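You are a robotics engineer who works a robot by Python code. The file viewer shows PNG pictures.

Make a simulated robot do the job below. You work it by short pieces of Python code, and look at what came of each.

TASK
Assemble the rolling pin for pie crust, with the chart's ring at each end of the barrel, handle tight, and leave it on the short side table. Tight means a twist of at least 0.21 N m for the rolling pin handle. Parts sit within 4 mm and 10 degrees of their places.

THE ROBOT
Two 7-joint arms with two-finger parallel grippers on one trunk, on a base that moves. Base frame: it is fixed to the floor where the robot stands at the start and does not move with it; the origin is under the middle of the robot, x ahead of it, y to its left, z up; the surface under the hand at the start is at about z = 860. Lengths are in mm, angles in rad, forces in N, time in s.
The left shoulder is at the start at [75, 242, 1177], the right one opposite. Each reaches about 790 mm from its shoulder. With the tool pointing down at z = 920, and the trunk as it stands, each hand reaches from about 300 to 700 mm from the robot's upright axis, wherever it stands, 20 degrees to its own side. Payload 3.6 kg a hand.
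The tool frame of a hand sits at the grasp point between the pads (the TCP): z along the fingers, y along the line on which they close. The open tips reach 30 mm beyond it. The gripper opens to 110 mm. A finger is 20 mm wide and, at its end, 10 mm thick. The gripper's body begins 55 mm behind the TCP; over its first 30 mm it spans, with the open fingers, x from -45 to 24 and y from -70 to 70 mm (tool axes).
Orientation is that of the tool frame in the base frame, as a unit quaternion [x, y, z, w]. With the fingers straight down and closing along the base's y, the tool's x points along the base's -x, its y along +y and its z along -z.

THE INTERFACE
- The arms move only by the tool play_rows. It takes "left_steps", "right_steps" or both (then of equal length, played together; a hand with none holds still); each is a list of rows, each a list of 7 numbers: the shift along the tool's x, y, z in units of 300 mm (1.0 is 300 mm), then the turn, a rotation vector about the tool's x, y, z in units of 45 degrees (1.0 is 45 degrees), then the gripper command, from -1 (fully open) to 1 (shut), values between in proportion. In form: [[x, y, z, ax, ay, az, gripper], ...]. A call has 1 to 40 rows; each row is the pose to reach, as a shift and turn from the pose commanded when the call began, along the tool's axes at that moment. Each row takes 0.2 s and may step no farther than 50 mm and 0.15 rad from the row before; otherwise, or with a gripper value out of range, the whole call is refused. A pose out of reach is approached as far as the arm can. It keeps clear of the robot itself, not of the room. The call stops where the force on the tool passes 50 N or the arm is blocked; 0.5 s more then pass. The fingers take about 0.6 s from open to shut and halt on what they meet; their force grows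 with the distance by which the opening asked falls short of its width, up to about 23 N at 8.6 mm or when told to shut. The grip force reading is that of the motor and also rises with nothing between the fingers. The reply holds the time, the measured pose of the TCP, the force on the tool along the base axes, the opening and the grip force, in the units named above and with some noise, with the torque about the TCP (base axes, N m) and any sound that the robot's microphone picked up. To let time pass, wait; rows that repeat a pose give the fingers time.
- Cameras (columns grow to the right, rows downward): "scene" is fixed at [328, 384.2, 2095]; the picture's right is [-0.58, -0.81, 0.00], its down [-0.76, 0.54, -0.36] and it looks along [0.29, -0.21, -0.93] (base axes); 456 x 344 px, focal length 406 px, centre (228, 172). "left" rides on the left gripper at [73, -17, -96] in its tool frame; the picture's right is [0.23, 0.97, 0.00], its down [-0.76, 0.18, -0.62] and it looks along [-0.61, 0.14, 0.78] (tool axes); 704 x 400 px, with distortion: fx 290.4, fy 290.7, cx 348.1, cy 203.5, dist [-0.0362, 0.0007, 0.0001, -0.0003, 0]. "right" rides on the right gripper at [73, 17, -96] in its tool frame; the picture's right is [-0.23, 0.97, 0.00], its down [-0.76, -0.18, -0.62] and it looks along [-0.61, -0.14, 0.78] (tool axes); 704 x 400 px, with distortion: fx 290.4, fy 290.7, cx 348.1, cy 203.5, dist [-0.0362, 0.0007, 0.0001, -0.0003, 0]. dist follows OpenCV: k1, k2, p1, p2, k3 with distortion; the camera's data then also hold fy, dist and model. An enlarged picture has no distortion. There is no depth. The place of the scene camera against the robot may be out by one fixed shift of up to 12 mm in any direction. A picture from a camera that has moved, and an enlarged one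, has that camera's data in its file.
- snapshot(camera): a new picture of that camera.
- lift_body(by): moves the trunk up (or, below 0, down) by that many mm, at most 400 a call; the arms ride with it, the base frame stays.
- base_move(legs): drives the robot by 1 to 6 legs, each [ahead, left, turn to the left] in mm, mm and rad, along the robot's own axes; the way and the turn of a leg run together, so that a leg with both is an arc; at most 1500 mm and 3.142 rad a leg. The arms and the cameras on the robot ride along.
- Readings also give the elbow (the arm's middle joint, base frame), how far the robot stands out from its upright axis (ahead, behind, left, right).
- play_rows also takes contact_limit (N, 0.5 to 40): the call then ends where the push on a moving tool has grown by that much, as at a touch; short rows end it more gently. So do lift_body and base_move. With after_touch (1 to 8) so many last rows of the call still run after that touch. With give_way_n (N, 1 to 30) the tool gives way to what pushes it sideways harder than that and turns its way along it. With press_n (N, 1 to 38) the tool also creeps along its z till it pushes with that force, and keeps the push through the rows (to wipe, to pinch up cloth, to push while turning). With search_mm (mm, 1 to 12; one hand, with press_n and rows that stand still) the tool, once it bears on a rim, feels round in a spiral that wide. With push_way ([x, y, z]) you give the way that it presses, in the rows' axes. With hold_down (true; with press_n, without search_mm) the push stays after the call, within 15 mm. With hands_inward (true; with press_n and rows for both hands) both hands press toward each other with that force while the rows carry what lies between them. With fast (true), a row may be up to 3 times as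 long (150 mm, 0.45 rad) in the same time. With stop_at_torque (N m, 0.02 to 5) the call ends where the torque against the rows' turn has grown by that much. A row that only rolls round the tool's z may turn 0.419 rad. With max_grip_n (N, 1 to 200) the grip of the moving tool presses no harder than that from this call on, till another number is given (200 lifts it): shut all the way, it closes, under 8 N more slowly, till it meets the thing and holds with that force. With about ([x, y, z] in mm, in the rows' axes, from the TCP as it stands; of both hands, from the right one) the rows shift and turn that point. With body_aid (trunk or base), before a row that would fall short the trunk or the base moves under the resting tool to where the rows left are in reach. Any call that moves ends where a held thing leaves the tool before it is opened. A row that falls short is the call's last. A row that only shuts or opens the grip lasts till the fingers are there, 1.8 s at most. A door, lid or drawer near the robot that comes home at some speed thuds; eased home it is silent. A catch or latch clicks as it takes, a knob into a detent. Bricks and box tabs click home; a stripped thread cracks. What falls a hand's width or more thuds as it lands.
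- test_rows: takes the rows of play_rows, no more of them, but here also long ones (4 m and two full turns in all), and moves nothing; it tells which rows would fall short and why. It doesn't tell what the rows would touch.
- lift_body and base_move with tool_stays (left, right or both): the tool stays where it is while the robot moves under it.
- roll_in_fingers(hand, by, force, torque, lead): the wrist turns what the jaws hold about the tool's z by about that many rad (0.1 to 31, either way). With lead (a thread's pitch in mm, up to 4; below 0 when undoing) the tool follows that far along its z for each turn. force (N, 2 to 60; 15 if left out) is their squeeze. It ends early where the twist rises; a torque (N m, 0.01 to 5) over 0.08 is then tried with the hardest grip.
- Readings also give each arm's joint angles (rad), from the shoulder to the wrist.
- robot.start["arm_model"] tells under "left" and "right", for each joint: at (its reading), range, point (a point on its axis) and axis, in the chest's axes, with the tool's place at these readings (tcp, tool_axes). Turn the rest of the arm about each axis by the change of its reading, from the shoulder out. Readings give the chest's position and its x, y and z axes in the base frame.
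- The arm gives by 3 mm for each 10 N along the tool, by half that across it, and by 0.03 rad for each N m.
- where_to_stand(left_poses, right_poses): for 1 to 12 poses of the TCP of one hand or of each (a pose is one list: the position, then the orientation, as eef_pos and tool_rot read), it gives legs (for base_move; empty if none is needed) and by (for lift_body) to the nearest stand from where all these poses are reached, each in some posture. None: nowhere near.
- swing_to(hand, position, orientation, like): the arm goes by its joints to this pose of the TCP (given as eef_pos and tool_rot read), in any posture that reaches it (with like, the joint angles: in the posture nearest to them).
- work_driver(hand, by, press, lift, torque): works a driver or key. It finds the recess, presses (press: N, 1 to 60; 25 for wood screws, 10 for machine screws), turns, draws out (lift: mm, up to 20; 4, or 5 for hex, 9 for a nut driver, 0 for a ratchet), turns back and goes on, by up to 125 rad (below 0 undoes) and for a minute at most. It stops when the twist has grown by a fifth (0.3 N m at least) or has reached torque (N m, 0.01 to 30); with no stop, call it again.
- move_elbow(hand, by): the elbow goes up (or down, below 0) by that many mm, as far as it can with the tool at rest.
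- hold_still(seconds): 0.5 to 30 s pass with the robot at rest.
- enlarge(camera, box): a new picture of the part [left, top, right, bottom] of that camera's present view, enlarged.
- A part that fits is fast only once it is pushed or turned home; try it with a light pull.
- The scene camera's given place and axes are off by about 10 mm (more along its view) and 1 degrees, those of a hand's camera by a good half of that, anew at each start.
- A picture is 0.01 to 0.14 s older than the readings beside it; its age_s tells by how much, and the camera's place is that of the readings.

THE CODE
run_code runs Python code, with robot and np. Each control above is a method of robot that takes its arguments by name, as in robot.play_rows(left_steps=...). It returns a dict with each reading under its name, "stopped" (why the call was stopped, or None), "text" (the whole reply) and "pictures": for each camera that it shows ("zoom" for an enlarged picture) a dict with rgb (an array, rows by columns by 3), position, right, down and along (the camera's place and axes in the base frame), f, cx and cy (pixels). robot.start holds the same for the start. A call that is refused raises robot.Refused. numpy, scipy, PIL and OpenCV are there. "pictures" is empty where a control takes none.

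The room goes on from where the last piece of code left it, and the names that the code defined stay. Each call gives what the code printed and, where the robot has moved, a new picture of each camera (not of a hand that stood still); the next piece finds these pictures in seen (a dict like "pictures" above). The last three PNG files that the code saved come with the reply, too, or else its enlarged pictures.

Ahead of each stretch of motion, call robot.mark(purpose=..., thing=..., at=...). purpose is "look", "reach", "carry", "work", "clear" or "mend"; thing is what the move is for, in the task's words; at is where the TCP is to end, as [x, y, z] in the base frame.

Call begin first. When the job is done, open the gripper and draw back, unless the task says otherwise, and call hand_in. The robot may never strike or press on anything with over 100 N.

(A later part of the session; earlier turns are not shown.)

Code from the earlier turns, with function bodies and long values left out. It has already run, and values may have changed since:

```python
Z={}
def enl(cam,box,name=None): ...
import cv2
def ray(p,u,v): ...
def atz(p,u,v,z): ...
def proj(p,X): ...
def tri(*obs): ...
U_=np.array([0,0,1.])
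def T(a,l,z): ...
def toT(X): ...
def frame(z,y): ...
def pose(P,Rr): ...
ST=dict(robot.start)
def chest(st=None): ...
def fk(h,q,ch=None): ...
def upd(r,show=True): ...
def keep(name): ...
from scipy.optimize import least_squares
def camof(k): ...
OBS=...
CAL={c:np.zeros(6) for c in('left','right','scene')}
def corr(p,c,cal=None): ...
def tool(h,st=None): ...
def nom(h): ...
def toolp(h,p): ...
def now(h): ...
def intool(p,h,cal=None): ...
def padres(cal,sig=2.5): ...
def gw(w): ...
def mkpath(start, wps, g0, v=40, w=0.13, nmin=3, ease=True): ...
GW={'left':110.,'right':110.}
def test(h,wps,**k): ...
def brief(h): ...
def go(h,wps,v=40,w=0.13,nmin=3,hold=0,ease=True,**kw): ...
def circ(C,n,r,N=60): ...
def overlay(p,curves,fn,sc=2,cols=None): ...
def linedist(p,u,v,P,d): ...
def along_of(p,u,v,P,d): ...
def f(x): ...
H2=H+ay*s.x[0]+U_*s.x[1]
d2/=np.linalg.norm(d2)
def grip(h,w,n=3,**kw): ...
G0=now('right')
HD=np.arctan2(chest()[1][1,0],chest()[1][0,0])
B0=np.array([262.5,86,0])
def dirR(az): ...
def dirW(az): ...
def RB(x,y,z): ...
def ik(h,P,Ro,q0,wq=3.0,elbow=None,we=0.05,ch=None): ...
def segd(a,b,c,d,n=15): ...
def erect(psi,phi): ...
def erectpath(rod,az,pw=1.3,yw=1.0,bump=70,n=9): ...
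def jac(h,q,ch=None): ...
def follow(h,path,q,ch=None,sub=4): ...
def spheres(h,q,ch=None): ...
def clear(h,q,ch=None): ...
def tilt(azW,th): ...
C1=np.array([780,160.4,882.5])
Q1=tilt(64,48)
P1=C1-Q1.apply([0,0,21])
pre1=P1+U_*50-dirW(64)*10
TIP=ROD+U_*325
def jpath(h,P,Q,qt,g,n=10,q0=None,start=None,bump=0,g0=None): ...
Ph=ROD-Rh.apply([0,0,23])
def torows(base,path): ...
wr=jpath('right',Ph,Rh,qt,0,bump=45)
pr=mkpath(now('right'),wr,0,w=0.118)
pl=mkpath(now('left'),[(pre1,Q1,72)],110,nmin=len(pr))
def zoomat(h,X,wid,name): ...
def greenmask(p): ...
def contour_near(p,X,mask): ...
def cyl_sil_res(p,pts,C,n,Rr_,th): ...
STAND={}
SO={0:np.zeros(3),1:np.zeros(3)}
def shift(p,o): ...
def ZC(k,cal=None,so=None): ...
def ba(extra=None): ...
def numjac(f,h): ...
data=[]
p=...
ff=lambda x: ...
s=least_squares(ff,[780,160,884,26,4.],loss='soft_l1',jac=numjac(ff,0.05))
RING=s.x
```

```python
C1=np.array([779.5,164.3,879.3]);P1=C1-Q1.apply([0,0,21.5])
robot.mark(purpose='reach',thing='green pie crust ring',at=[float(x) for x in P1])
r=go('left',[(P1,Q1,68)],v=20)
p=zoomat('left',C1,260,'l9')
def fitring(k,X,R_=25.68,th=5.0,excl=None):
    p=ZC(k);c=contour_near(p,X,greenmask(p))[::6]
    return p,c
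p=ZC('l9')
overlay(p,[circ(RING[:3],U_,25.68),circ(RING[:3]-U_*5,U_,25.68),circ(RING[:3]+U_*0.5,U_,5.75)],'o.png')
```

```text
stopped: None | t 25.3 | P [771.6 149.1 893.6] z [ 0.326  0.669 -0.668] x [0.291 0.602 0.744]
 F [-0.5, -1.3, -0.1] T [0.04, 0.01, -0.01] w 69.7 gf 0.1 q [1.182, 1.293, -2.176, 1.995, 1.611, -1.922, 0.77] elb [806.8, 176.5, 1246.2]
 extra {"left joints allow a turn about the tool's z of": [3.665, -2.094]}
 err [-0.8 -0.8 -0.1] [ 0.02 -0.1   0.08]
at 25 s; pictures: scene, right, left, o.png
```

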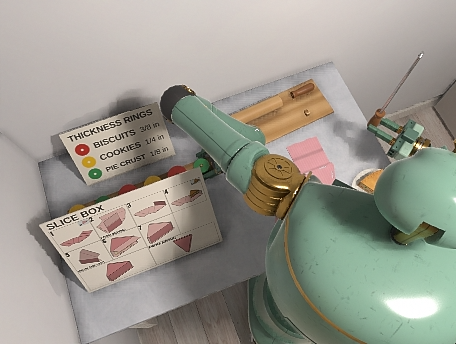

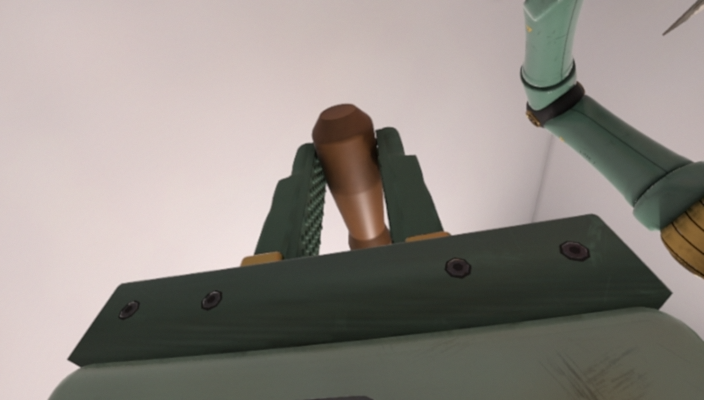

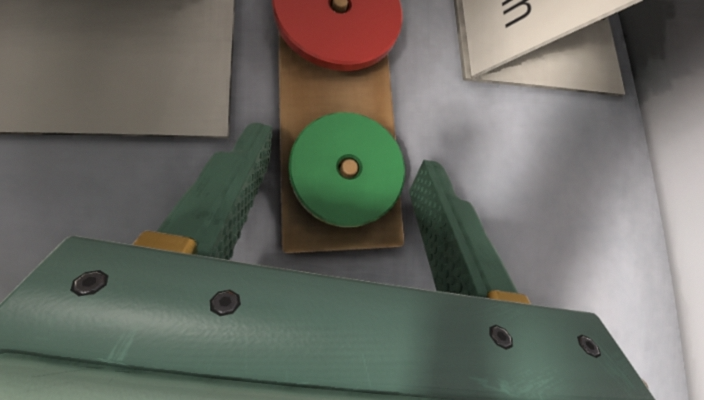

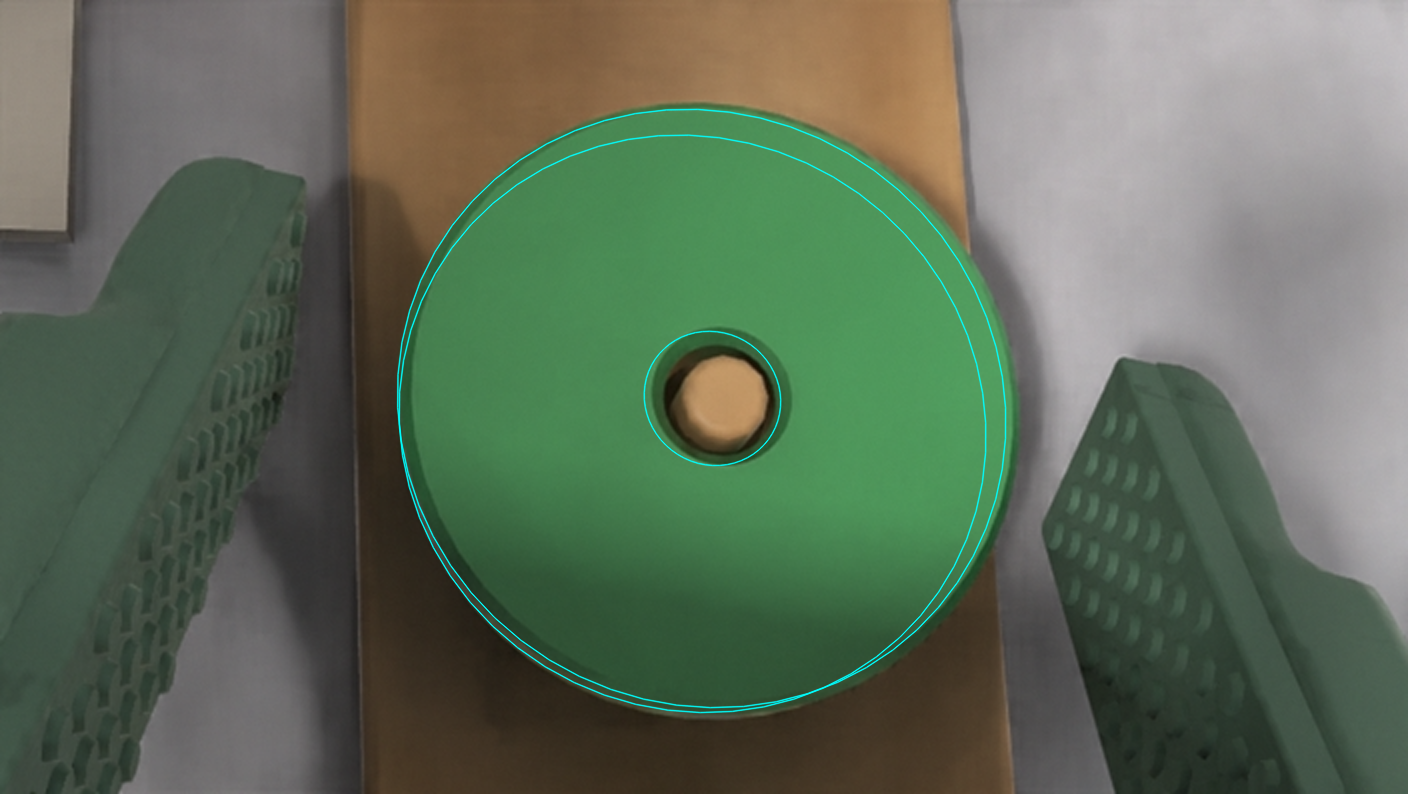

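```python
r=grip('left',0,2)
GR1=now('left');p=zoomat('left',C1,260,'l10')
hf_t=G0[1].inv().apply(H2-G0[0]);tip_t=G0[1].inv().apply(H2-d2*264.3-G0[0]);print(hf_t,tip_t)
Pr,Rr=now('right');TIP=Pr+Rr.apply(tip_t);HF=Pr+Rr.apply(hf_t);print(TIP,HF,proj(ZC('s9'),TIP),proj(ZC('s9'),HF))
def simulate(h,wps,q0=None,start=None,g0=None,show=3,held=None,**k):
    pa=mkpath(start or now(h),wps,GW[h] if g0 is None else g0,**k);qs=follow(h,pa,ST[h+'_joint angles'] if q0 is None else q0)
    rodp=np.linspace(HF-U_*90,TIP,30);other=spheres('right' if h=='left' else 'left',ST[('right' if h=='left' else 'left')+'_joint angles'])
    OC=np.array([s[0] for s in other]);Or=np.array([s[1] for s in other])
    for i,((P,Q,g),q) in enumerate(zip(pa,qs)):
        if show and (i%show==show-1 or i==len(pa)-1):
            S=spheres(h,q);c=clear(h,q)
            print(i,toT(P).round(),q.round(2),'e',np.linalg.norm(fk(h,q)[0]-P).round(),'card',c['card'][0],'chart',c['chart'][0],'wall',c['wall'][0],c['lwall'][0],'rod',round(min(np.min(np.linalg.norm(rodp-c_,axis=1))-r_ for c_,r_,n in S)),'arm',round(min(np.min(np.linalg.norm(OC-c_,axis=1)-Or)-r_ for c_,r_,n in S)),*([toT(P+Q.apply(x)).round() for x in held] if held else []))
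    return pa,qs
azT=np.degrees(HD)-35;Qt=tilt(azT,48)
PA=TIP+U_*30-dirW(azT)*70-Qt.apply([0,0,21.5])
def yawpath(P0,az0,P1_,az1,th,g,n=8,zpow=1.0):
    Q0=tilt(az0,th);Qe=tilt(az1,th);Wa=P0-Q0.apply([0,0,100]);Wb=P1_-Qe.apply([0,0,100]);w=[]
    for t in np.linspace(0,1,n+1)[1:]:
        Q=tilt(az0+(az1-az0)*t,th);W=Wa+(Wb-Wa)*t;W[2]=Wa[2]+(Wb[2]-Wa[2])*(1-(1-t)**zpow);w.append((W+Q.apply([0,0,100]),Q,g))
    return w
wl=[(GR1[0]+U_*35,GR1[1],0)]+yawpath(GR1[0]+U_*35,64,PA,azT,48,0,zpow=1.3)
pa,qs=simulate('left',wl,w=0.125);test('left',wl,w=0.125)
```

```text
stopped: None | t 26.3 | P [771.5 148.9 893.9] z [ 0.325  0.67  -0.667] x [0.29  0.601 0.745]
 F [-1.3, 0.7, 2.0] T [0.03, -0.07, 0.01] w 49.9 gf 23.0 q [1.182, 1.292, -2.176, 1.993, 1.614, -1.923, 0.771] elb [806.8, 176.5, 1246.2]
 extra {'left_mean force': [0.05, 0.37, 1.0], 'right_mean force': [-0.14, -0.04, -1.28], "left joints allow a turn about the tool's z of": [3.665, -2.094]}
[-60.934  -0.192  22.636] [-325.23     1.248   23.071]
[ 530.735 -283.287 1375.088] [ 531.321 -284.577 1110.791] [323.136  70.572] [146.029 319.756]
2 [716. 319. 967.] [ 1.33  1.45 -2.16  2.25  1.71 -2.25  0.82] e 0.0 card 72 chart 178 wall 145 394 rod 293 arm 315
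5 [ 725.  268. 1043.] [ 1.5   1.49 -2.1   2.5   1.94 -2.7   0.86] e 0.0 card 84 chart 260 wall 148 387 rod 256 arm 284
8 [ 726.  214. 1119.] [ 1.98  1.33 -2.27  2.5   2.25 -2.85  0.7 ] e 30.0 card 145 chart 295 wall 127 432 rod 205 arm 268
11 [ 718.  155. 1191.] [ 2.07  1.26 -1.95  2.5   2.44 -2.85  0.31] e 40.0 card 162 chart 320 wall 124 451 rod 171 arm 299
14 [ 699.   96. 1258.] [ 1.85  1.21 -1.32  2.5   2.58 -2.85 -0.1 ] e 32.0 card 163 chart 318 wall 119 469 rod 167 arm 317
17 [ 670.   40. 1319.] [ 1.62  1.06 -0.8   2.5   2.65 -2.86 -0.41] e 13.0 card 163 chart 312 wall 110 515 rod 141 arm 331
20 [ 634.  -10. 1372.] [ 1.55  0.82 -0.55  2.42  2.67 -2.86 -0.7 ] e 0.0 card 175 chart 333 wall 112 537 rod 135 arm 350
23 [ 592.  -51. 1411.] [ 1.54  0.57 -0.41  2.25  2.71 -2.86 -0.98] e 0.0 card 194 chart 379 wall 132 537 rod 142 arm 373
25 [ 580.  -61. 1419.] [ 1.54  0.5  -0.38  2.21  2.72 -2.86 -1.06] e 0.0 card 199 chart 393 wall 140 537 rod 140 arm 362
26 rows: left hand would fall short: row 7, 8, 9, 10, 11, 12, 13, 14, 15, 16, 17, 18, 19, 20, 21, 22, 23, 24, 25, 26 (row 7: joint 4 at its end (1 is at the shoulder); short by 24.0 mm and 0.087 rad; another posture of the arm reaches the last pose; with body_aid the robot looks for a place from which the rows are in reach)
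at 26 s; pictures: scene, right, left, 226_zoom.png
```

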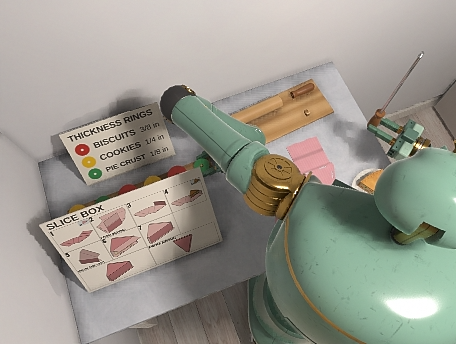

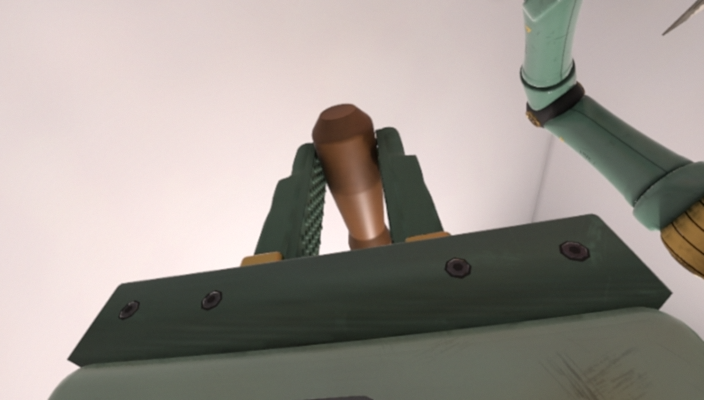

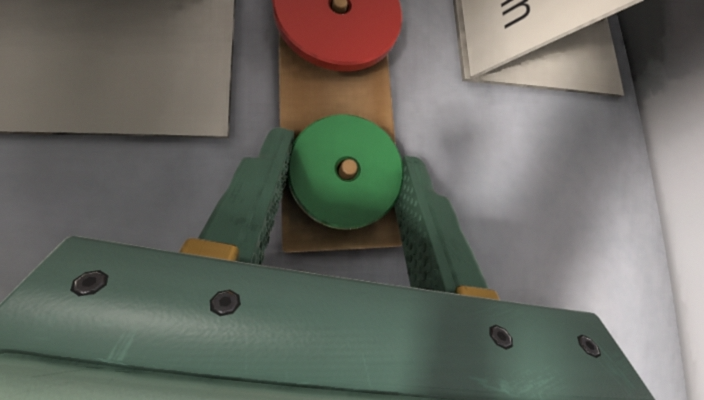

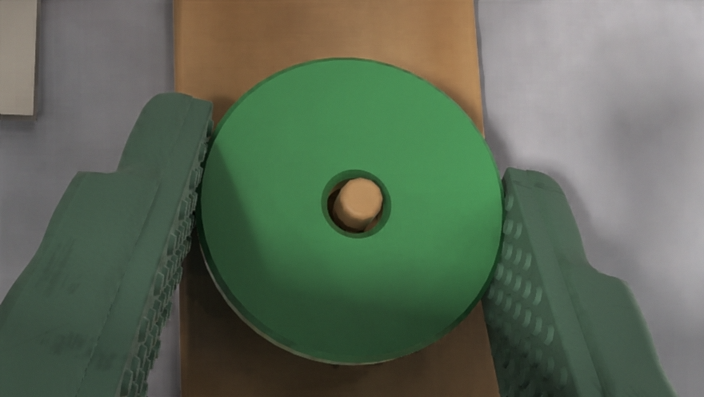

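```python
def jchain(h,steps,q0=None,start=None,g0=None):
    # steps: ('l',P,Q,g) straight or ('j',P,Q,g,seed[,bump]) joint-wise
    q=np.array(ST[h+'_joint angles'] if q0 is None else q0);cur=start or now(h);g=GW[h] if g0 is None else g0;W=[]
    for s in steps:
        if s[0]=='l':
            w=[(s[1],s[2],s[3])];q=follow(h,mkpath(cur,w,g),q)[-1]
        else:
            qt,e=ik(h,s[1],s[2],np.array(s[4],float),0.3)
            if e>1: print('ik miss',e)
            w=jpath(h,s[1],s[2],qt,s[3],q0=q,start=cur,g0=g,bump=s[5] if len(s)>5 else 0);q=qt
        W+=w;cur=(s[1],s[2]);g=s[3]
    return W
for azr in (0,-20):
    azT=np.degrees(HD)+azr;Qt=tilt(azT,48)
    PA=TIP+U_*30-dirW(azT)*35+dirW(azT+90)*60-Qt.apply([0,0,21.5]);PB=TIP+U_*12-Qt.apply([0,0,21.5])
    wl=jchain('left',[('l',GR1[0]+U_*35,GR1[1],0),('j',PA,Qt,0,[1.9,0.6,-1.2,1.9,2.0,-1.9,-1.2],20)])
    full=wl+[(PB,Qt,0),(PB-U_*255,Qt,0)]
    pa,qs=simulate('left',full,w=0.125);test('left',full,w=0.125)
```

```text
2 [724. 291. 945.] [ 1.33  1.37 -2.11  2.14  1.72 -2.08  0.7 ] e 0.0 card 90 chart 184 wall 136 415 rod 281 arm 309
5 [749. 184. 991.] [ 1.48  1.27 -1.97  2.14  1.84 -2.12  0.46] e 0.0 card 121 chart 258 wall 122 451 rod 216 arm 269
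8 [ 757.   91. 1064.] [ 1.63  1.17 -1.83  2.15  1.96 -2.16  0.2 ] e 0.0 card 142 chart 281 wall 113 485 rod 163 arm 260
11 [ 748.   14. 1151.] [ 1.77  1.07 -1.67  2.14  2.06 -2.19 -0.07] e 0.0 card 165 chart 315 wall 110 518 rod 119 arm 254
14 [ 721.  -37. 1239.] [ 1.88  0.96 -1.52  2.13  2.14 -2.23 -0.33] e 0.0 card 184 chart 354 wall 113 537 rod 87 arm 265
17 [ 681.  -65. 1319.] [ 1.99  0.87 -1.38  2.14  2.21 -2.26 -0.57] e 0.0 card 200 chart 392 wall 122 537 rod 47 arm 296
20 [ 630.  -72. 1391.] [ 2.1   0.77 -1.25  2.16  2.28 -2.31 -0.79] e 0.0 card 211 chart 431 wall 135 537 rod 76 arm 339
23 [ 577. -120. 1409.] [ 2.09  0.56 -1.23  2.08  2.21 -2.32 -0.85] e 0.0 card 219 chart 470 wall 160 537 rod 87 arm 333
26 [ 574. -134. 1299.] [ 1.84  0.56 -1.33  2.26  1.91 -2.27 -0.74] e 0.0 card 212 chart 434 wall 145 537 rod 42 arm 225
29 [ 574. -134. 1180.] [ 1.53  0.57 -1.48  2.35  1.5  -2.23 -0.7 ] e 0.0 card 190 chart 372 wall 139 537 rod 22 arm 113
31 [ 574. -134. 1146.] [ 1.44  0.58 -1.52  2.35  1.35 -2.2  -0.72] e 0.0 card 181 chart 355 wall 141 537 rod 22 arm 84
32 rows: every row is in reach
2 [723. 295. 943.] [ 1.32  1.38 -2.11  2.13  1.71 -2.06  0.67] e 0.0 card 88 chart 180 wall 137 413 rod 285 arm 312
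5 [748. 192. 982.] [ 1.45  1.29 -1.97  2.13  1.81 -2.07  0.35] e 0.0 card 118 chart 255 wall 124 444 rod 226 arm 277
8 [ 758.  105. 1042.] [ 1.58  1.22 -1.83  2.13  1.9  -2.06  0.03] e 0.0 card 135 chart 273 wall 116 471 rod 182 arm 270
11 [ 755.   33. 1112.] [ 1.68  1.14 -1.68  2.12  1.97 -2.05 -0.28] e 0.0 card 151 chart 294 wall 112 496 rod 149 arm 260
14 [ 741.  -21. 1186.] [ 1.76  1.07 -1.54  2.11  2.02 -2.03 -0.59] e 0.0 card 166 chart 318 wall 110 516 rod 124 arm 255
17 [ 717.  -57. 1259.] [ 1.84  1.01 -1.4   2.1   2.06 -2.01 -0.88] e 0.0 card 178 chart 341 wall 112 533 rod 83 arm 272
20 [ 684.  -77. 1328.] [ 1.9   0.95 -1.26  2.11  2.1  -1.99 -1.16] e 0.0 card 188 chart 363 wall 115 537 rod 56 arm 307
23 [ 647.  -81. 1398.] [ 1.96  0.9  -1.12  2.11  2.14 -1.99 -1.44] e 0.0 card 198 chart 386 wall 120 537 rod 90 arm 353
26 [ 584. -124. 1408.] [ 1.98  0.7  -1.13  2.1   2.05 -1.97 -1.43] e 0.0 card 211 chart 431 wall 136 537 rod 84 arm 338
29 [ 579. -131. 1296.] [ 1.72  0.73 -1.21  2.32  1.71 -1.87 -1.35] e 0.0 card 194 chart 376 wall 121 537 rod 42 arm 230
32 [ 579. -131. 1179.] [ 1.4   0.77 -1.33  2.41  1.27 -1.76 -1.36] e 0.0 card 161 chart 310 wall 121 537 rod 22 arm 126
34 [ 579. -131. 1146.] [ 1.31  0.77 -1.37  2.4   1.13 -1.72 -1.38] e 0.0 card 149 chart 293 wall 124 537 rod 22 arm 101
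35 rows: every row is in reach
at 26 s; pictures: scene
```

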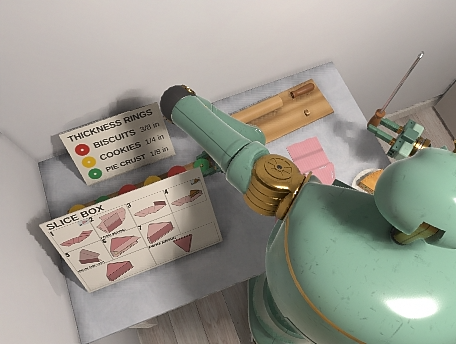

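```python
azT=np.degrees(HD)-15;Qt=tilt(azT,48)
PA=TIP+U_*32-dirW(azT)*45+dirW(azT+90)*55-Qt.apply([0,0,21.5])
wl=jchain('left',[('l',GR1[0]+U_*18,GR1[1],0),('l',GR1[0]+U_*35,GR1[1],0),('j',PA,Qt,0,[1.9,0.6,-1.2,1.9,2.0,-1.9,-1.2],20)])
robot.mark(purpose='carry',thing='green pie crust ring',at=[float(x) for x in HF+U_*5-Qt.apply([0,0,21.5])])
def goslow(h,pre,wps,v=40,w=0.125,hold=0,**kw):
    # pre: explicit first rows, then a smooth path from the last of them
    b=now(h);pa=list(pre)+mkpath((pre[-1][0],pre[-1][1]),wps,pre[-1][2],v,w);pa+=[pa[-1]]*hold
    nch=int(np.ceil(len(pa)/40));m=int(np.ceil(len(pa)/nch))
    for i in range(0,len(pa),m):
        ch=pa[i:i+m];r=upd(robot.play_rows(**{h+'_steps':torows(b,ch)},**kw),False);GW[h]=ch[-1][2]
        if r['stopped']: break
        b=(ch[-1][0],ch[-1][1])
    brief(h);P,Ro=now(h);print(' err',(P-wps[-1][0]).round(1),np.degrees((Ro*wps[-1][1].inv()).as_rotvec()).round(2));return r
r=goslow('left',[(GR1[0]+U_*d,GR1[1],0) for d in (5,16,35)],wl[2:])
p=zoomat('left',TIP,150,'l11')
Pl,Rl=now('left');p=zoomat('left',Pl+Rl.apply([0,0,21.5]),260,'l12')
p=zoomat('scene',TIP-U_*50,76,'s10')
print(proj(ZC('l11'),TIP),proj(ZC('s10'),TIP),now('right')[0])
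```

```text
stopped: None | t 32.3 | P [ 575.  -214.9 1420.9] z [ 0.107 -0.732 -0.673] x [ 0.095 -0.666  0.74 ]
 F [0.1, 0.5, 0.4] T [0.02, 0.02, 0.0] w 49.9 gf 23.0 q [1.995, 0.822, -1.026, 2.178, 2.225, -2.129, -1.325] elb [778.5, 36.1, 1403.7]
 extra {"left joints allow a turn about the tool's z of": [2.094, -4.712]}
 err [-1.2 -0.  -0.5] [ 0.29 -0.04 -0.23]
[348.507 206.401] [287.767  94.212] [ 510.04 -291.68 1049.7 ]
at 32 s; pictures: scene, right, left, 247_zoom.png, 250_zoom.png, 252_zoom.png
```

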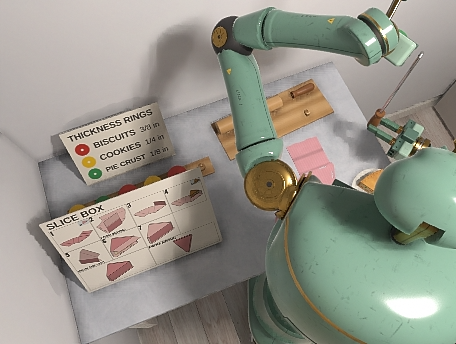

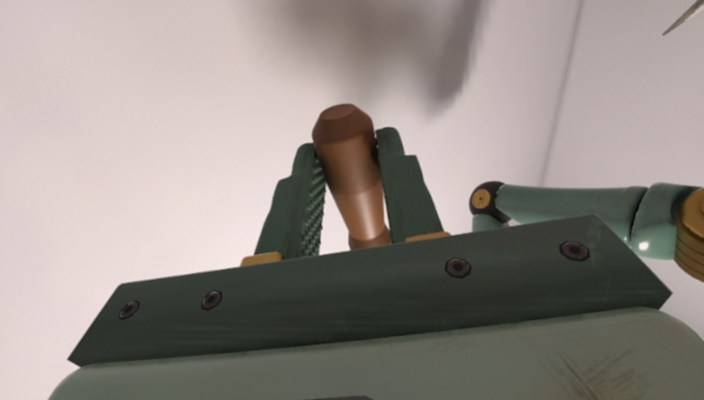

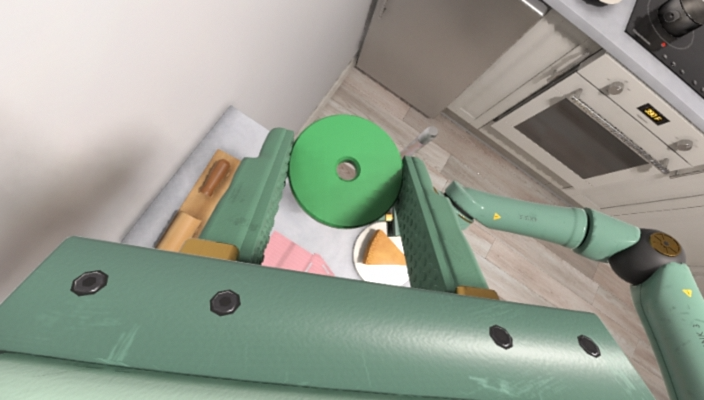

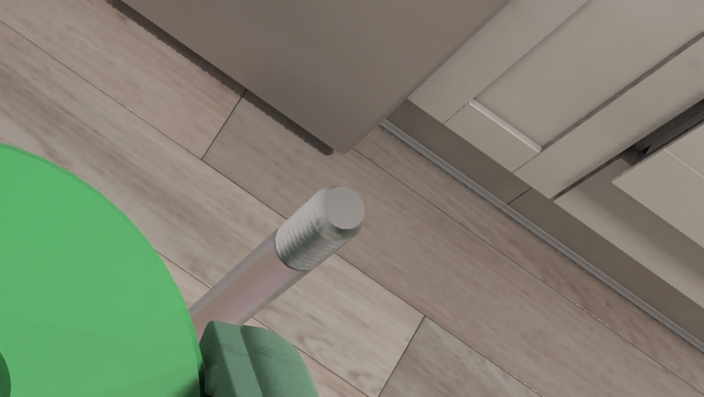

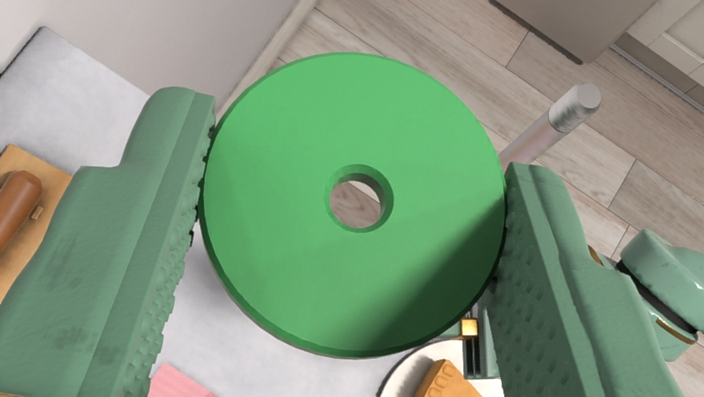

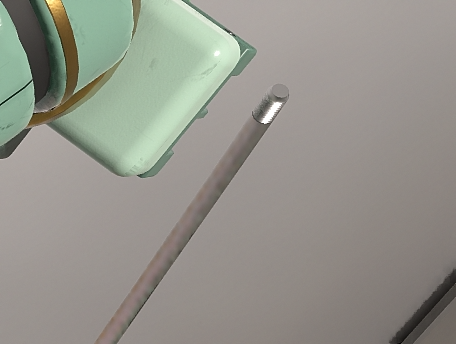

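```python
def ringfit(k,n,x0,Rr_=25.68):
    p=intool(Z[k],'left');im=cv2.GaussianBlur(p['rgb'],(0,0),0.8).astype(float)
    m=((im[...,1]-im[...,0])/(im[...,1]+im[...,0]+10)>0.2).astype(np.uint8)
    m=cv2.morphologyEx(m,cv2.MORPH_OPEN,cv2.getStructuringElement(cv2.MORPH_ELLIPSE,(41,41)))
    c=contour_near(p,x0,m)[::8]
    ff=lambda x:cyl_sil_res(p,c,x[:3]+n*1.5,n,Rr_,3.0)
    s=least_squares(ff,np.array(x0,float),loss='cauchy',jac=numjac(ff,0.05));print('ring mid',s.x,np.median(np.abs(s.fun)));return s.x
n1=GR1[1].inv().apply(U_);c1=ringfit('l12',n1,[1,0,21.])
p=intool(Z['l12'],'left');print('mouth',proj(p,c1+n1*2.5))
TIP2=atz(ZC('l11'),344,208,TIP[2]);print(TIP2,TIP,tri((ZC('l11'),344,208),(ZC('s10'),280,91)))
PB=TIP2+U_*7.5-Qt.apply(c1)
Pl,Rl=now('left')
r=go('left',[(PB+U_*16+(Pl-PB)*[0.3,0.3,0],Qt,0),(PB,Qt,0)],v=25,hold=1)
Pl,Rl=now('left');p=zoomat('left',Pl+Rl.apply(c1),118,'l13');p=ZC('l13')
Cw=Pl+Rl.apply(c1);nw=Rl.apply(n1);print(Cw-TIP2,nw)
overlay(p,[circ(Cw+nw*2.5,nw,5.7),circ(Cw+nw*1.2,nw,4.4),circ(TIP2,U_,2.8)],'o.png',cols=[(0,255,255),(0,255,255),(255,0,0)])
```

```text
ring mid [ 0.735  0.508 20.747] 0.3192772028344577
mouth [359.814 197.974]
[ 531.264 -282.824 1375.088] [ 530.735 -283.287 1375.088] (array([ 532.565, -280.61 , 1377.668]), [0.7, 0.7])
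stopped: None | t 34.7 | P [ 530.7 -266.7 1394.3] z [ 0.109 -0.736 -0.668] x [ 0.097 -0.661  0.744]
 F [-1.0, 0.9, 0.9] T [0.0, -0.01, -0.01] w 49.9 gf 23.0 q [1.939, 0.628, -1.115, 2.117, 2.035, -2.1, -1.248] elb [747.3, -22.6, 1403.2]
 extra {"left joints allow a turn about the tool's z of": [2.094, -4.538]}
 err [ 1.2  0.3 -1.6] [-0.11 -0.04 -0.05]
[1.231 0.29  5.925] [-0.002 -0.001  1.   ]
at 35 s; pictures: scene, left, o.png
```

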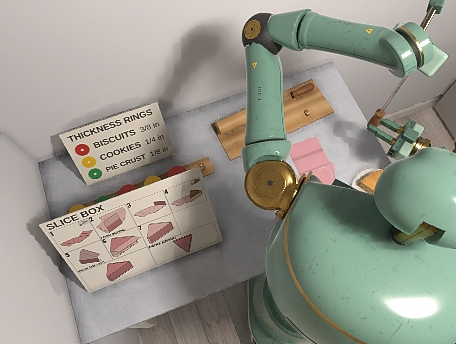

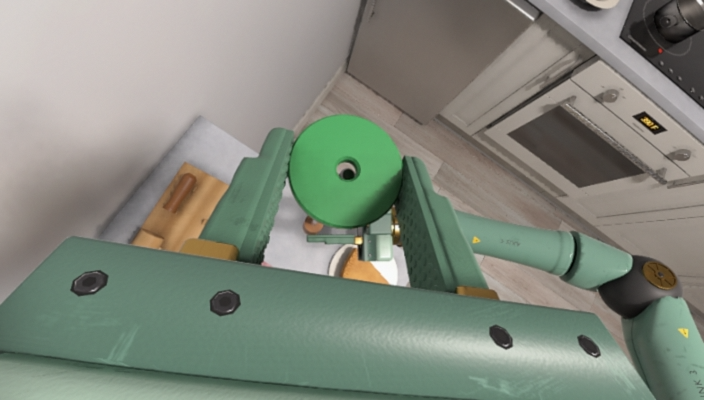

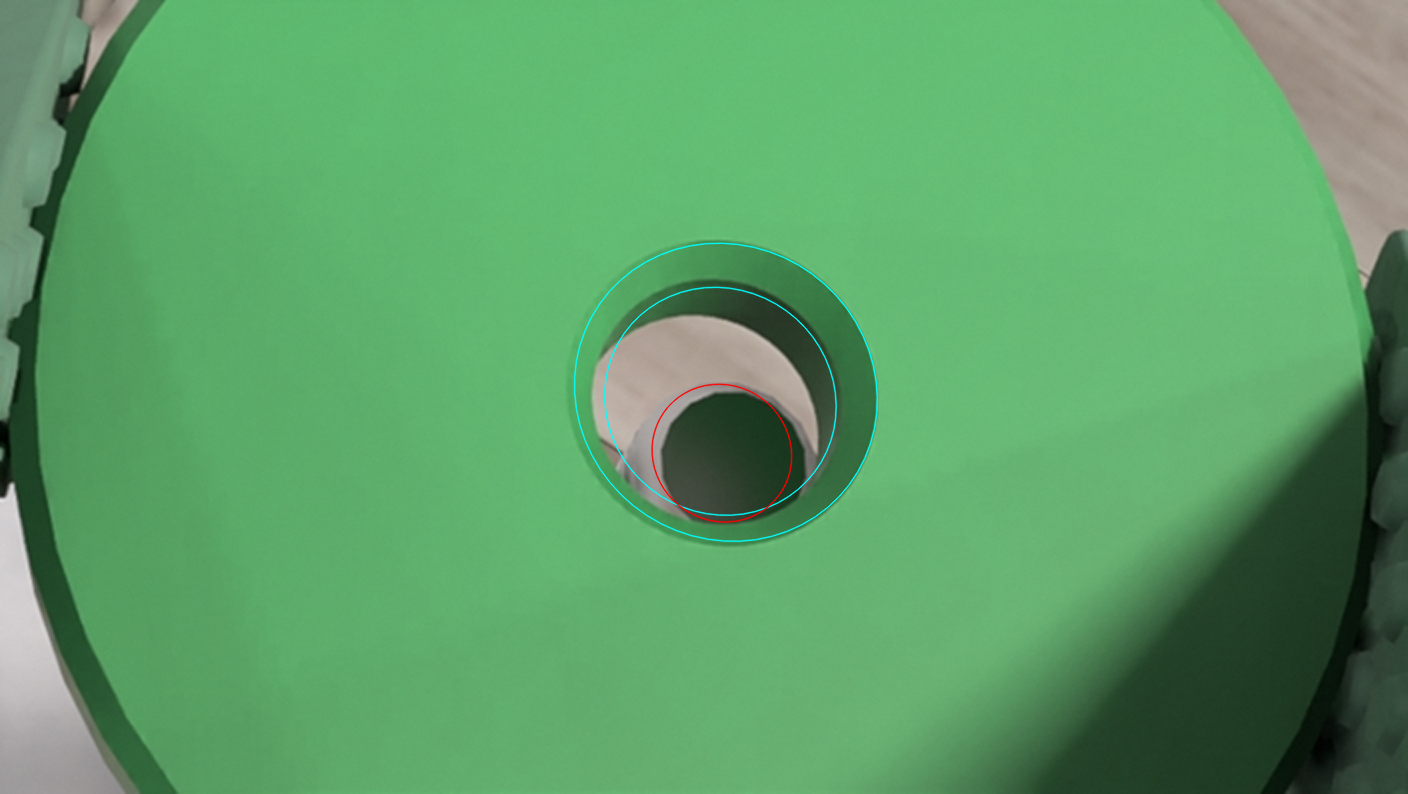

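```python
TIP3,e=tri((ZC('l11'),344,208),(ZC('l13'),367,231.5));print(TIP3,e)
r=go('left',[(TIP3+U_*4-Qt.apply(c1),Qt,0),(TIP3-U_*22-Qt.apply(c1),Qt,0)],v=5,contact_limit=4)
Pl,Rl=now('left');p=zoomat('left',Pl+Rl.apply(c1)-U_*30,260,'l14');p=ZC('l14')
Cw=Pl+Rl.apply(c1);nw=Rl.apply(n1);print(Cw-TIP3,nw)
overlay(p,[circ(Cw+nw*2.5,nw,5.7),circ(Cw+nw*1.5,nw,25.7),circ(TIP3,U_,2.8),circ(HF,U_,13)],'o.png',cols=[(0,255,255),(0,255,255),(255,0,0),(255,0,0)])
```

```text
[ 530.804 -283.035 1374.333] [0.3, 0.3]
stopped: None | t 36.5 | P [ 528.  -267.2 1366.4] z [ 0.109 -0.736 -0.668] x [ 0.097 -0.661  0.744]
 F [0.5, 1.0, 0.4] T [0.0, -0.02, -0.01] w 49.9 gf 22.7 q [1.881, 0.641, -1.136, 2.185, 1.963, -2.075, -1.218] elb [754.1, -23.6, 1386.0]
 extra {"left joints allow a turn about the tool's z of": [2.094, -4.363]}
 err [-1.   0.   0.7] [-0.11 -0.05 -0.04]
[ -0.968   0.011 -21.227] [-0.002 -0.001  1.   ]
at 37 s; pictures: scene, right, left, o.png
```

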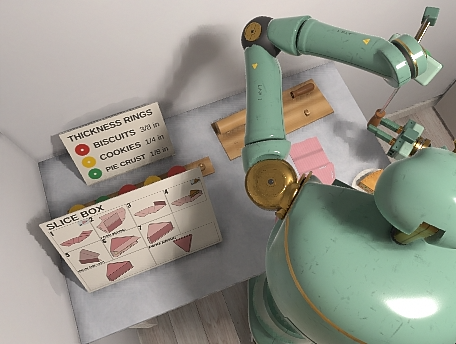

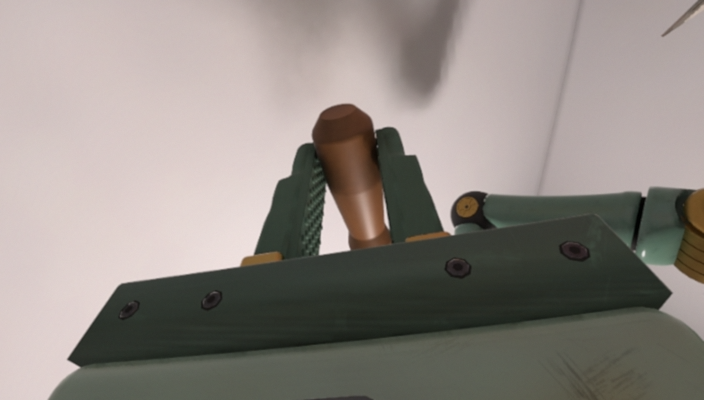

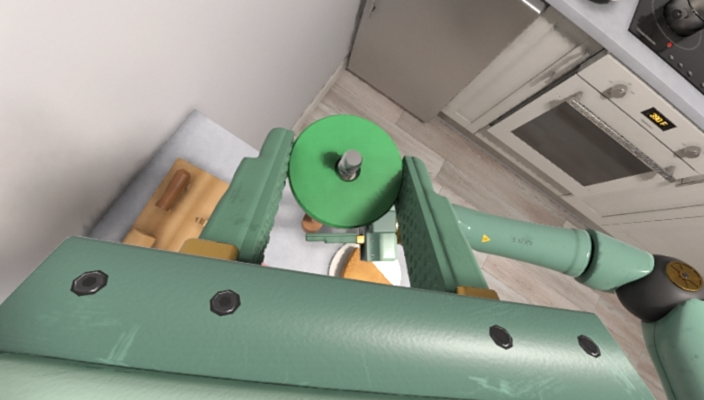

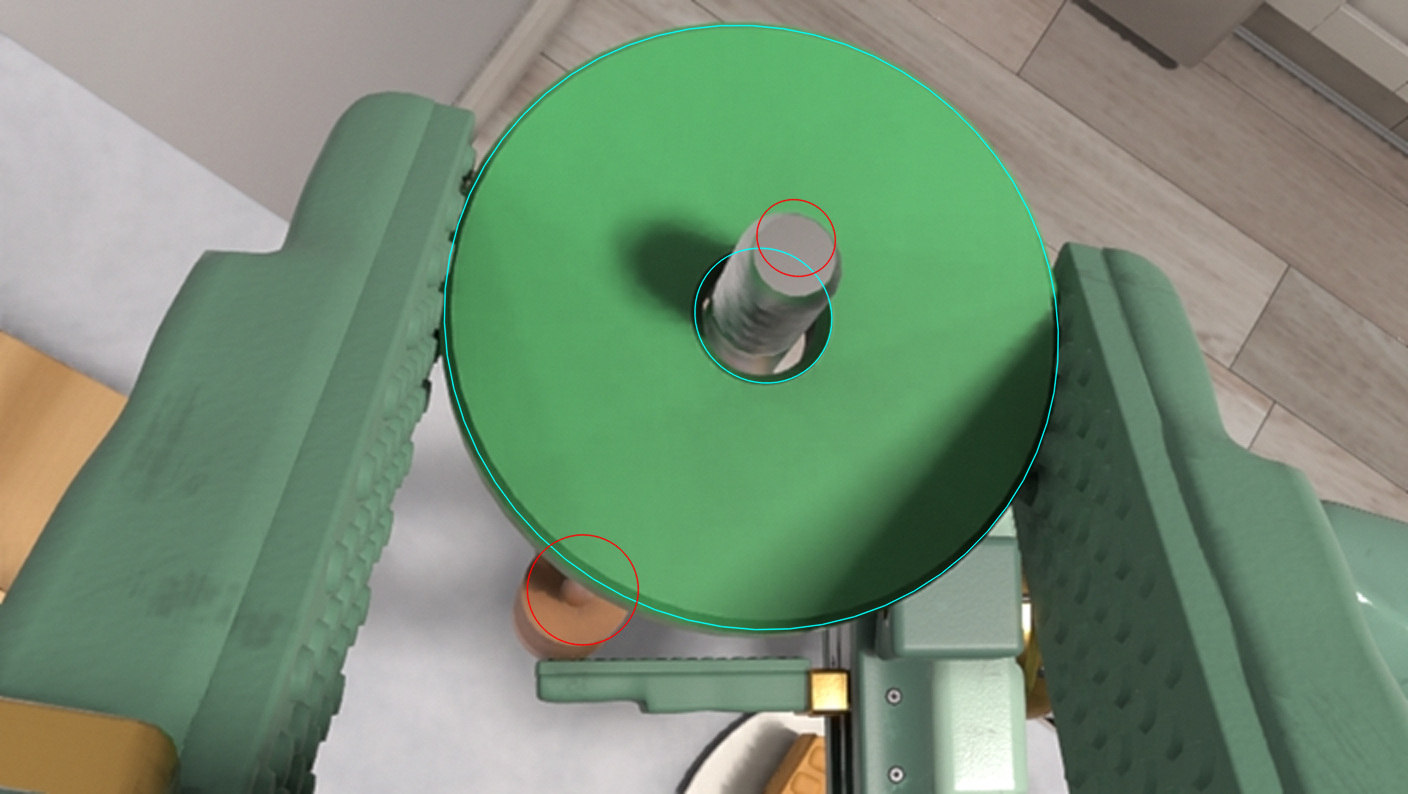

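```python
print(tri((ZC('l11'),344,208),(ZC('l13'),367,231.5),(ZC('l14'),397.5,129)))
HF2=atz(ZC('l14'),286,297.5,HF[2]);print(HF2,HF)
HF3=0.6*HF2+0.4*HF
r=go('left',[(HF3+U_*22-Qt.apply(c1),Qt,0)],v=22)
Pl,Rl=now('left');p=zoomat('left',Pl+Rl.apply(c1),260,'l15');p=ZC('l15')
Cw=Pl+Rl.apply(c1);nw=Rl.apply(n1);print(Cw-HF3,nw,ST['right_force'],ST['right_wrist_torque'])
overlay(p,[circ(Cw+nw*2.5,nw,5.7),circ(Cw+nw*1.5,nw,25.7)],'o.png')
p=enl('right',[240,100,480,236],'r16')
```

```text
(array([ 530.704, -282.502, 1374.423]), [0.7, 0.3, 1.0])
[ 533.261 -282.454 1110.791] [ 531.321 -284.577 1110.791]
stopped: None | t 39.2 | P [ 529.6 -268.3 1148. ] z [ 0.11  -0.738 -0.666] x [ 0.098 -0.659  0.746]
 F [-0.9, -0.3, 0.3] T [0.0, 0.0, 0.0] w 49.9 gf 22.9 q [1.288, 0.721, -1.356, 2.395, 1.157, -1.866, -1.243] elb [766.0, -6.0, 1231.0]
 extra {"left joints allow a turn about the tool's z of": [2.443, -5.061]}
 err [-1.  -0.8  1.8] [-0.23 -0.06  0.02]
[-0.992 -0.811 23.901] [-0.002  0.001  1.   ] [-0.2, 0.7, -1.5] [-0.04, 0.01, 0.02]
at 39 s; pictures: scene, right, left, o.png
```

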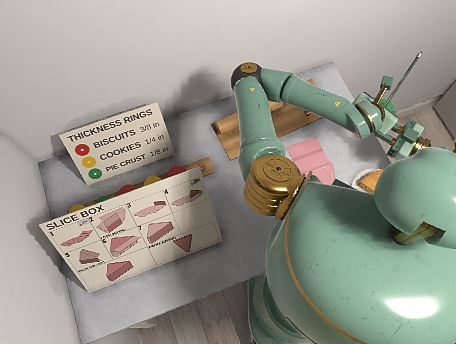

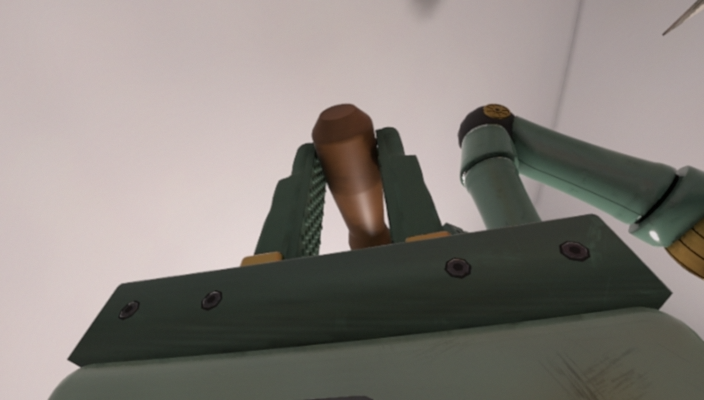

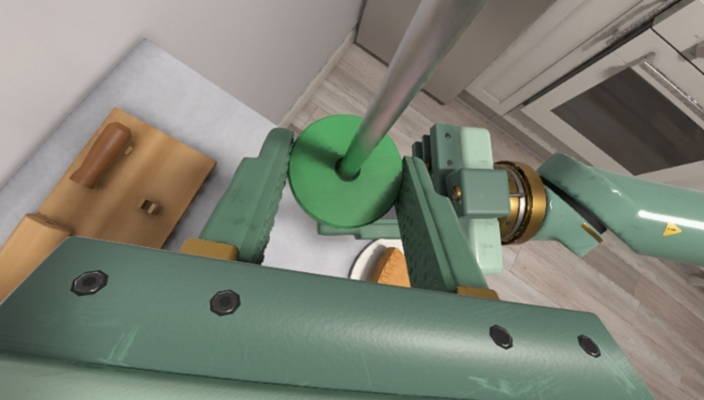

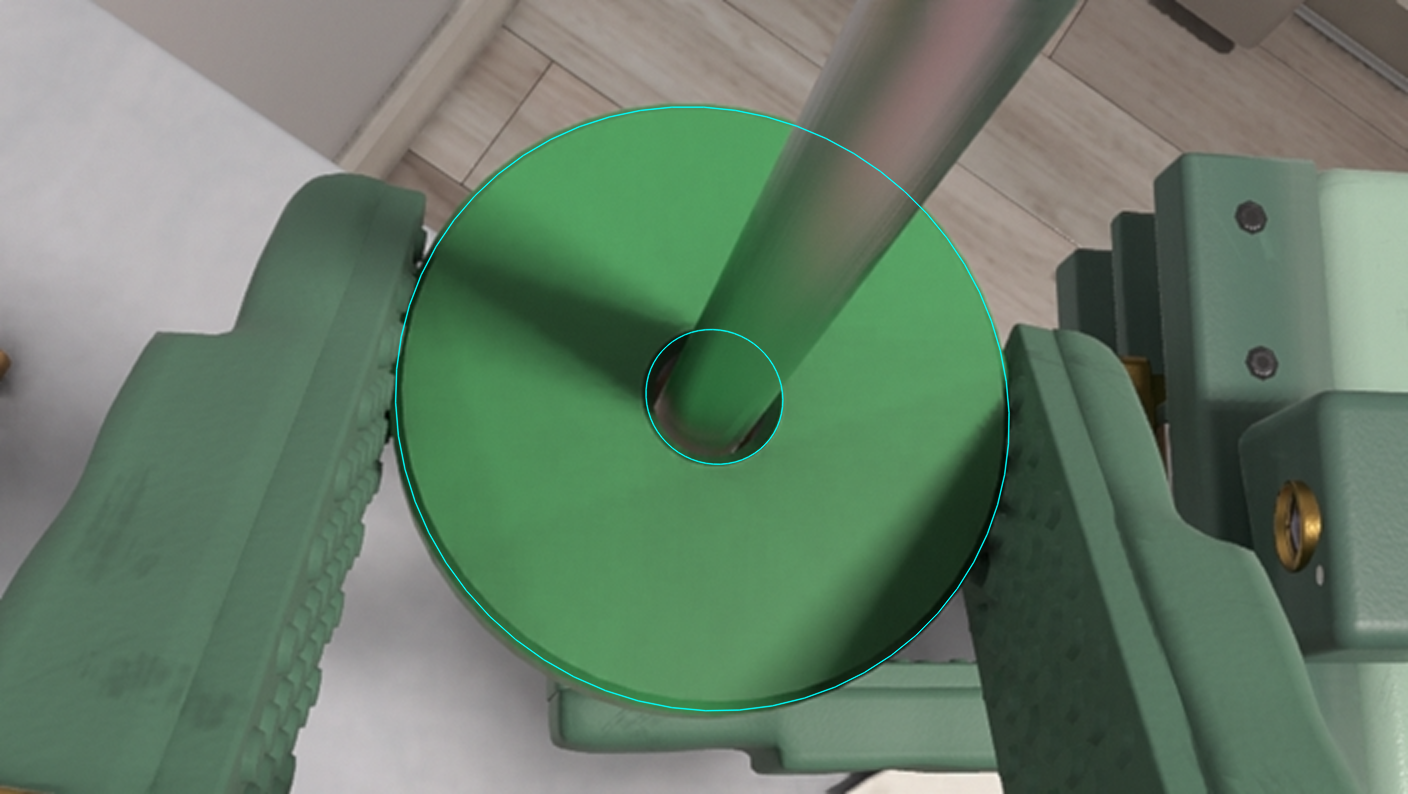

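```python
keep('v4');p=enl('left',[0,90,250,232],'l16')
Pl,Rl=now('left')
r=go('left',[(Pl-U_*20.5,Qt,0)],v=6,contact_limit=3)
robot.mark(purpose='clear',thing='green pie crust ring',at=[float(x) for x in Pl-U_*20-dirW(azT)*60])
r=grip('left',70,1)
OBS['lface']+=[];
axb=dirW(80.3)
BL_=np.array([852.7,44.4,886.]);Qb=tilt(80.3,0);Pb=BL_-axb*45+U_*18
Pl,Rl=now('left');back=Pl-dirW(azT)*55+U_*5
wl=jchain('left',[('l',back,Qt,70),('j',Pb+U_*65,Qb,70,[1.5,0.9,-1.9,1.6,1.9,-1.6,0.5],30)])
pa,qs=simulate('left',wl+[(Pb,Qb,70)],w=0.125,show=2);test('left',wl+[(Pb,Qb,70)],w=0.125)
```

```text
stopped: stopped in row 6 (left hand): the force on the tool changed by as much as was asked; the commanded pose now lies on the row's line, as far along as the tool got | t 41.0 | P [ 529.7 -268.4 1130.7] z [ 0.109 -0.729 -0.676] x [ 0.098 -0.669  0.737]
 F [-0.6, -0.1, 0.4] T [0.0, 0.01, 0.01] w 49.9 gf 22.8 q [1.251, 0.721, -1.379, 2.382, 1.105, -1.838, -1.257] elb [766.3, 0.8, 1222.1]
 extra {"left joints allow a turn about the tool's z of": [2.443, -5.061], 'stopped in row 6 (left hand)': "the force on the tool changed by as much as was asked; the commanded pose now lies on the row's line, as far along as the tool got"}
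 err [ 0.  -0.2  3.3] [ 0.55  0.02 -0.01]
stopped: None | t 41.6 | P [ 531.9 -268.1 1130.2] z [ 0.108 -0.728 -0.677] x [ 0.098 -0.67   0.736]
 F [0.0, 0.4, 0.2] T [-0.03, -0.01, 0.0] w 70.1 gf 0.2 q [1.251, 0.724, -1.379, 2.384, 1.105, -1.836, -1.258] elb [766.3, 0.8, 1222.1]
 extra {'left_mean force': [-0.18, 0.15, 0.14], 'right_mean force': [0.39, -0.11, -1.64], "left joints allow a turn about the tool's z of": [2.443, -5.061]}
1 [ 563.  -89. 1135.] [ 1.3   0.75 -1.43  2.48  1.2  -1.93 -1.14] e 16.0 card 151 chart 297 wall 127 537 rod 44 arm 97
3 [ 586.  -71. 1121.] [ 1.33  0.83 -1.45  2.51  1.3  -1.95 -0.97] e 3.0 card 145 chart 285 wall 119 537 rod 72 arm 108
5 [ 619.  -55. 1104.] [ 1.31  0.92 -1.43  2.46  1.38 -1.92 -0.87] e 0.0 card 137 chart 270 wall 116 537 rod 64 arm 117
7 [ 650.  -35. 1090.] [ 1.3   1.   -1.42  2.41  1.46 -1.89 -0.77] e 0.0 card 129 chart 259 wall 114 532 rod 67 arm 136
9 [ 678.  -13. 1076.] [ 1.28  1.08 -1.41  2.35  1.52 -1.86 -0.67] e 0.0 card 122 chart 252 wall 115 507 rod 90 arm 164
11 [ 704.   11. 1063.] [ 1.26  1.16 -1.41  2.3   1.57 -1.82 -0.56] e 0.0 card 117 chart 248 wall 117 484 rod 125 arm 197
13 [ 727.   36. 1050.] [ 1.24  1.23 -1.41  2.24  1.61 -1.77 -0.46] e 0.0 card 113 chart 247 wall 121 462 rod 165 arm 234
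15 [ 747.   62. 1037.] [ 1.22  1.3  -1.41  2.18  1.65 -1.72 -0.36] e 0.0 card 111 chart 249 wall 114 441 rod 200 arm 261
17 [ 766.   89. 1024.] [ 1.19  1.37 -1.42  2.13  1.67 -1.65 -0.26] e 0.0 card 111 chart 254 wall 105 422 rod 236 arm 290
19 [ 782.  117. 1010.] [ 1.16  1.43 -1.43  2.07  1.69 -1.57 -0.17] e 0.0 card 113 chart 243 wall 86 405 rod 267 arm 320
21 [796. 145. 997.] [ 1.13  1.49 -1.45  2.01  1.71 -1.48 -0.08] e 0.0 card 115 chart 210 wall 62 390 rod 297 arm 352
23 [809. 174. 984.] [ 1.09  1.54 -1.48  1.95  1.74 -1.39  0.01] e 0.0 card 119 chart 181 wall 43 376 rod 329 arm 373
25 [820. 204. 971.] [ 1.06  1.59 -1.51  1.88  1.77 -1.29  0.09] e 0.0 card 124 chart 157 wall 28 363 rod 362 arm 373
27 [820. 204. 913.] [ 0.99  1.49 -1.58  1.77  1.67 -1.11  0.06] e 0.0 card 109 chart 136 wall 28 383 rod 362 arm 373
28 [820. 204. 904.] [ 0.97  1.47 -1.59  1.75  1.65 -1.08  0.06] e 0.0 card 106 chart 133 wall 28 387 rod 362 arm 373
29 rows: left hand would fall short: row 2, 3, 4 (row 2: joint 4 at its end (1 is at the shoulder); short by 12.0 mm and 0.0 rad; another posture of the arm reaches the last pose; with body_aid the robot looks for a place from which the rows are in reach)
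at 42 s; pictures: scene, right, left, 281_zoom.png
```

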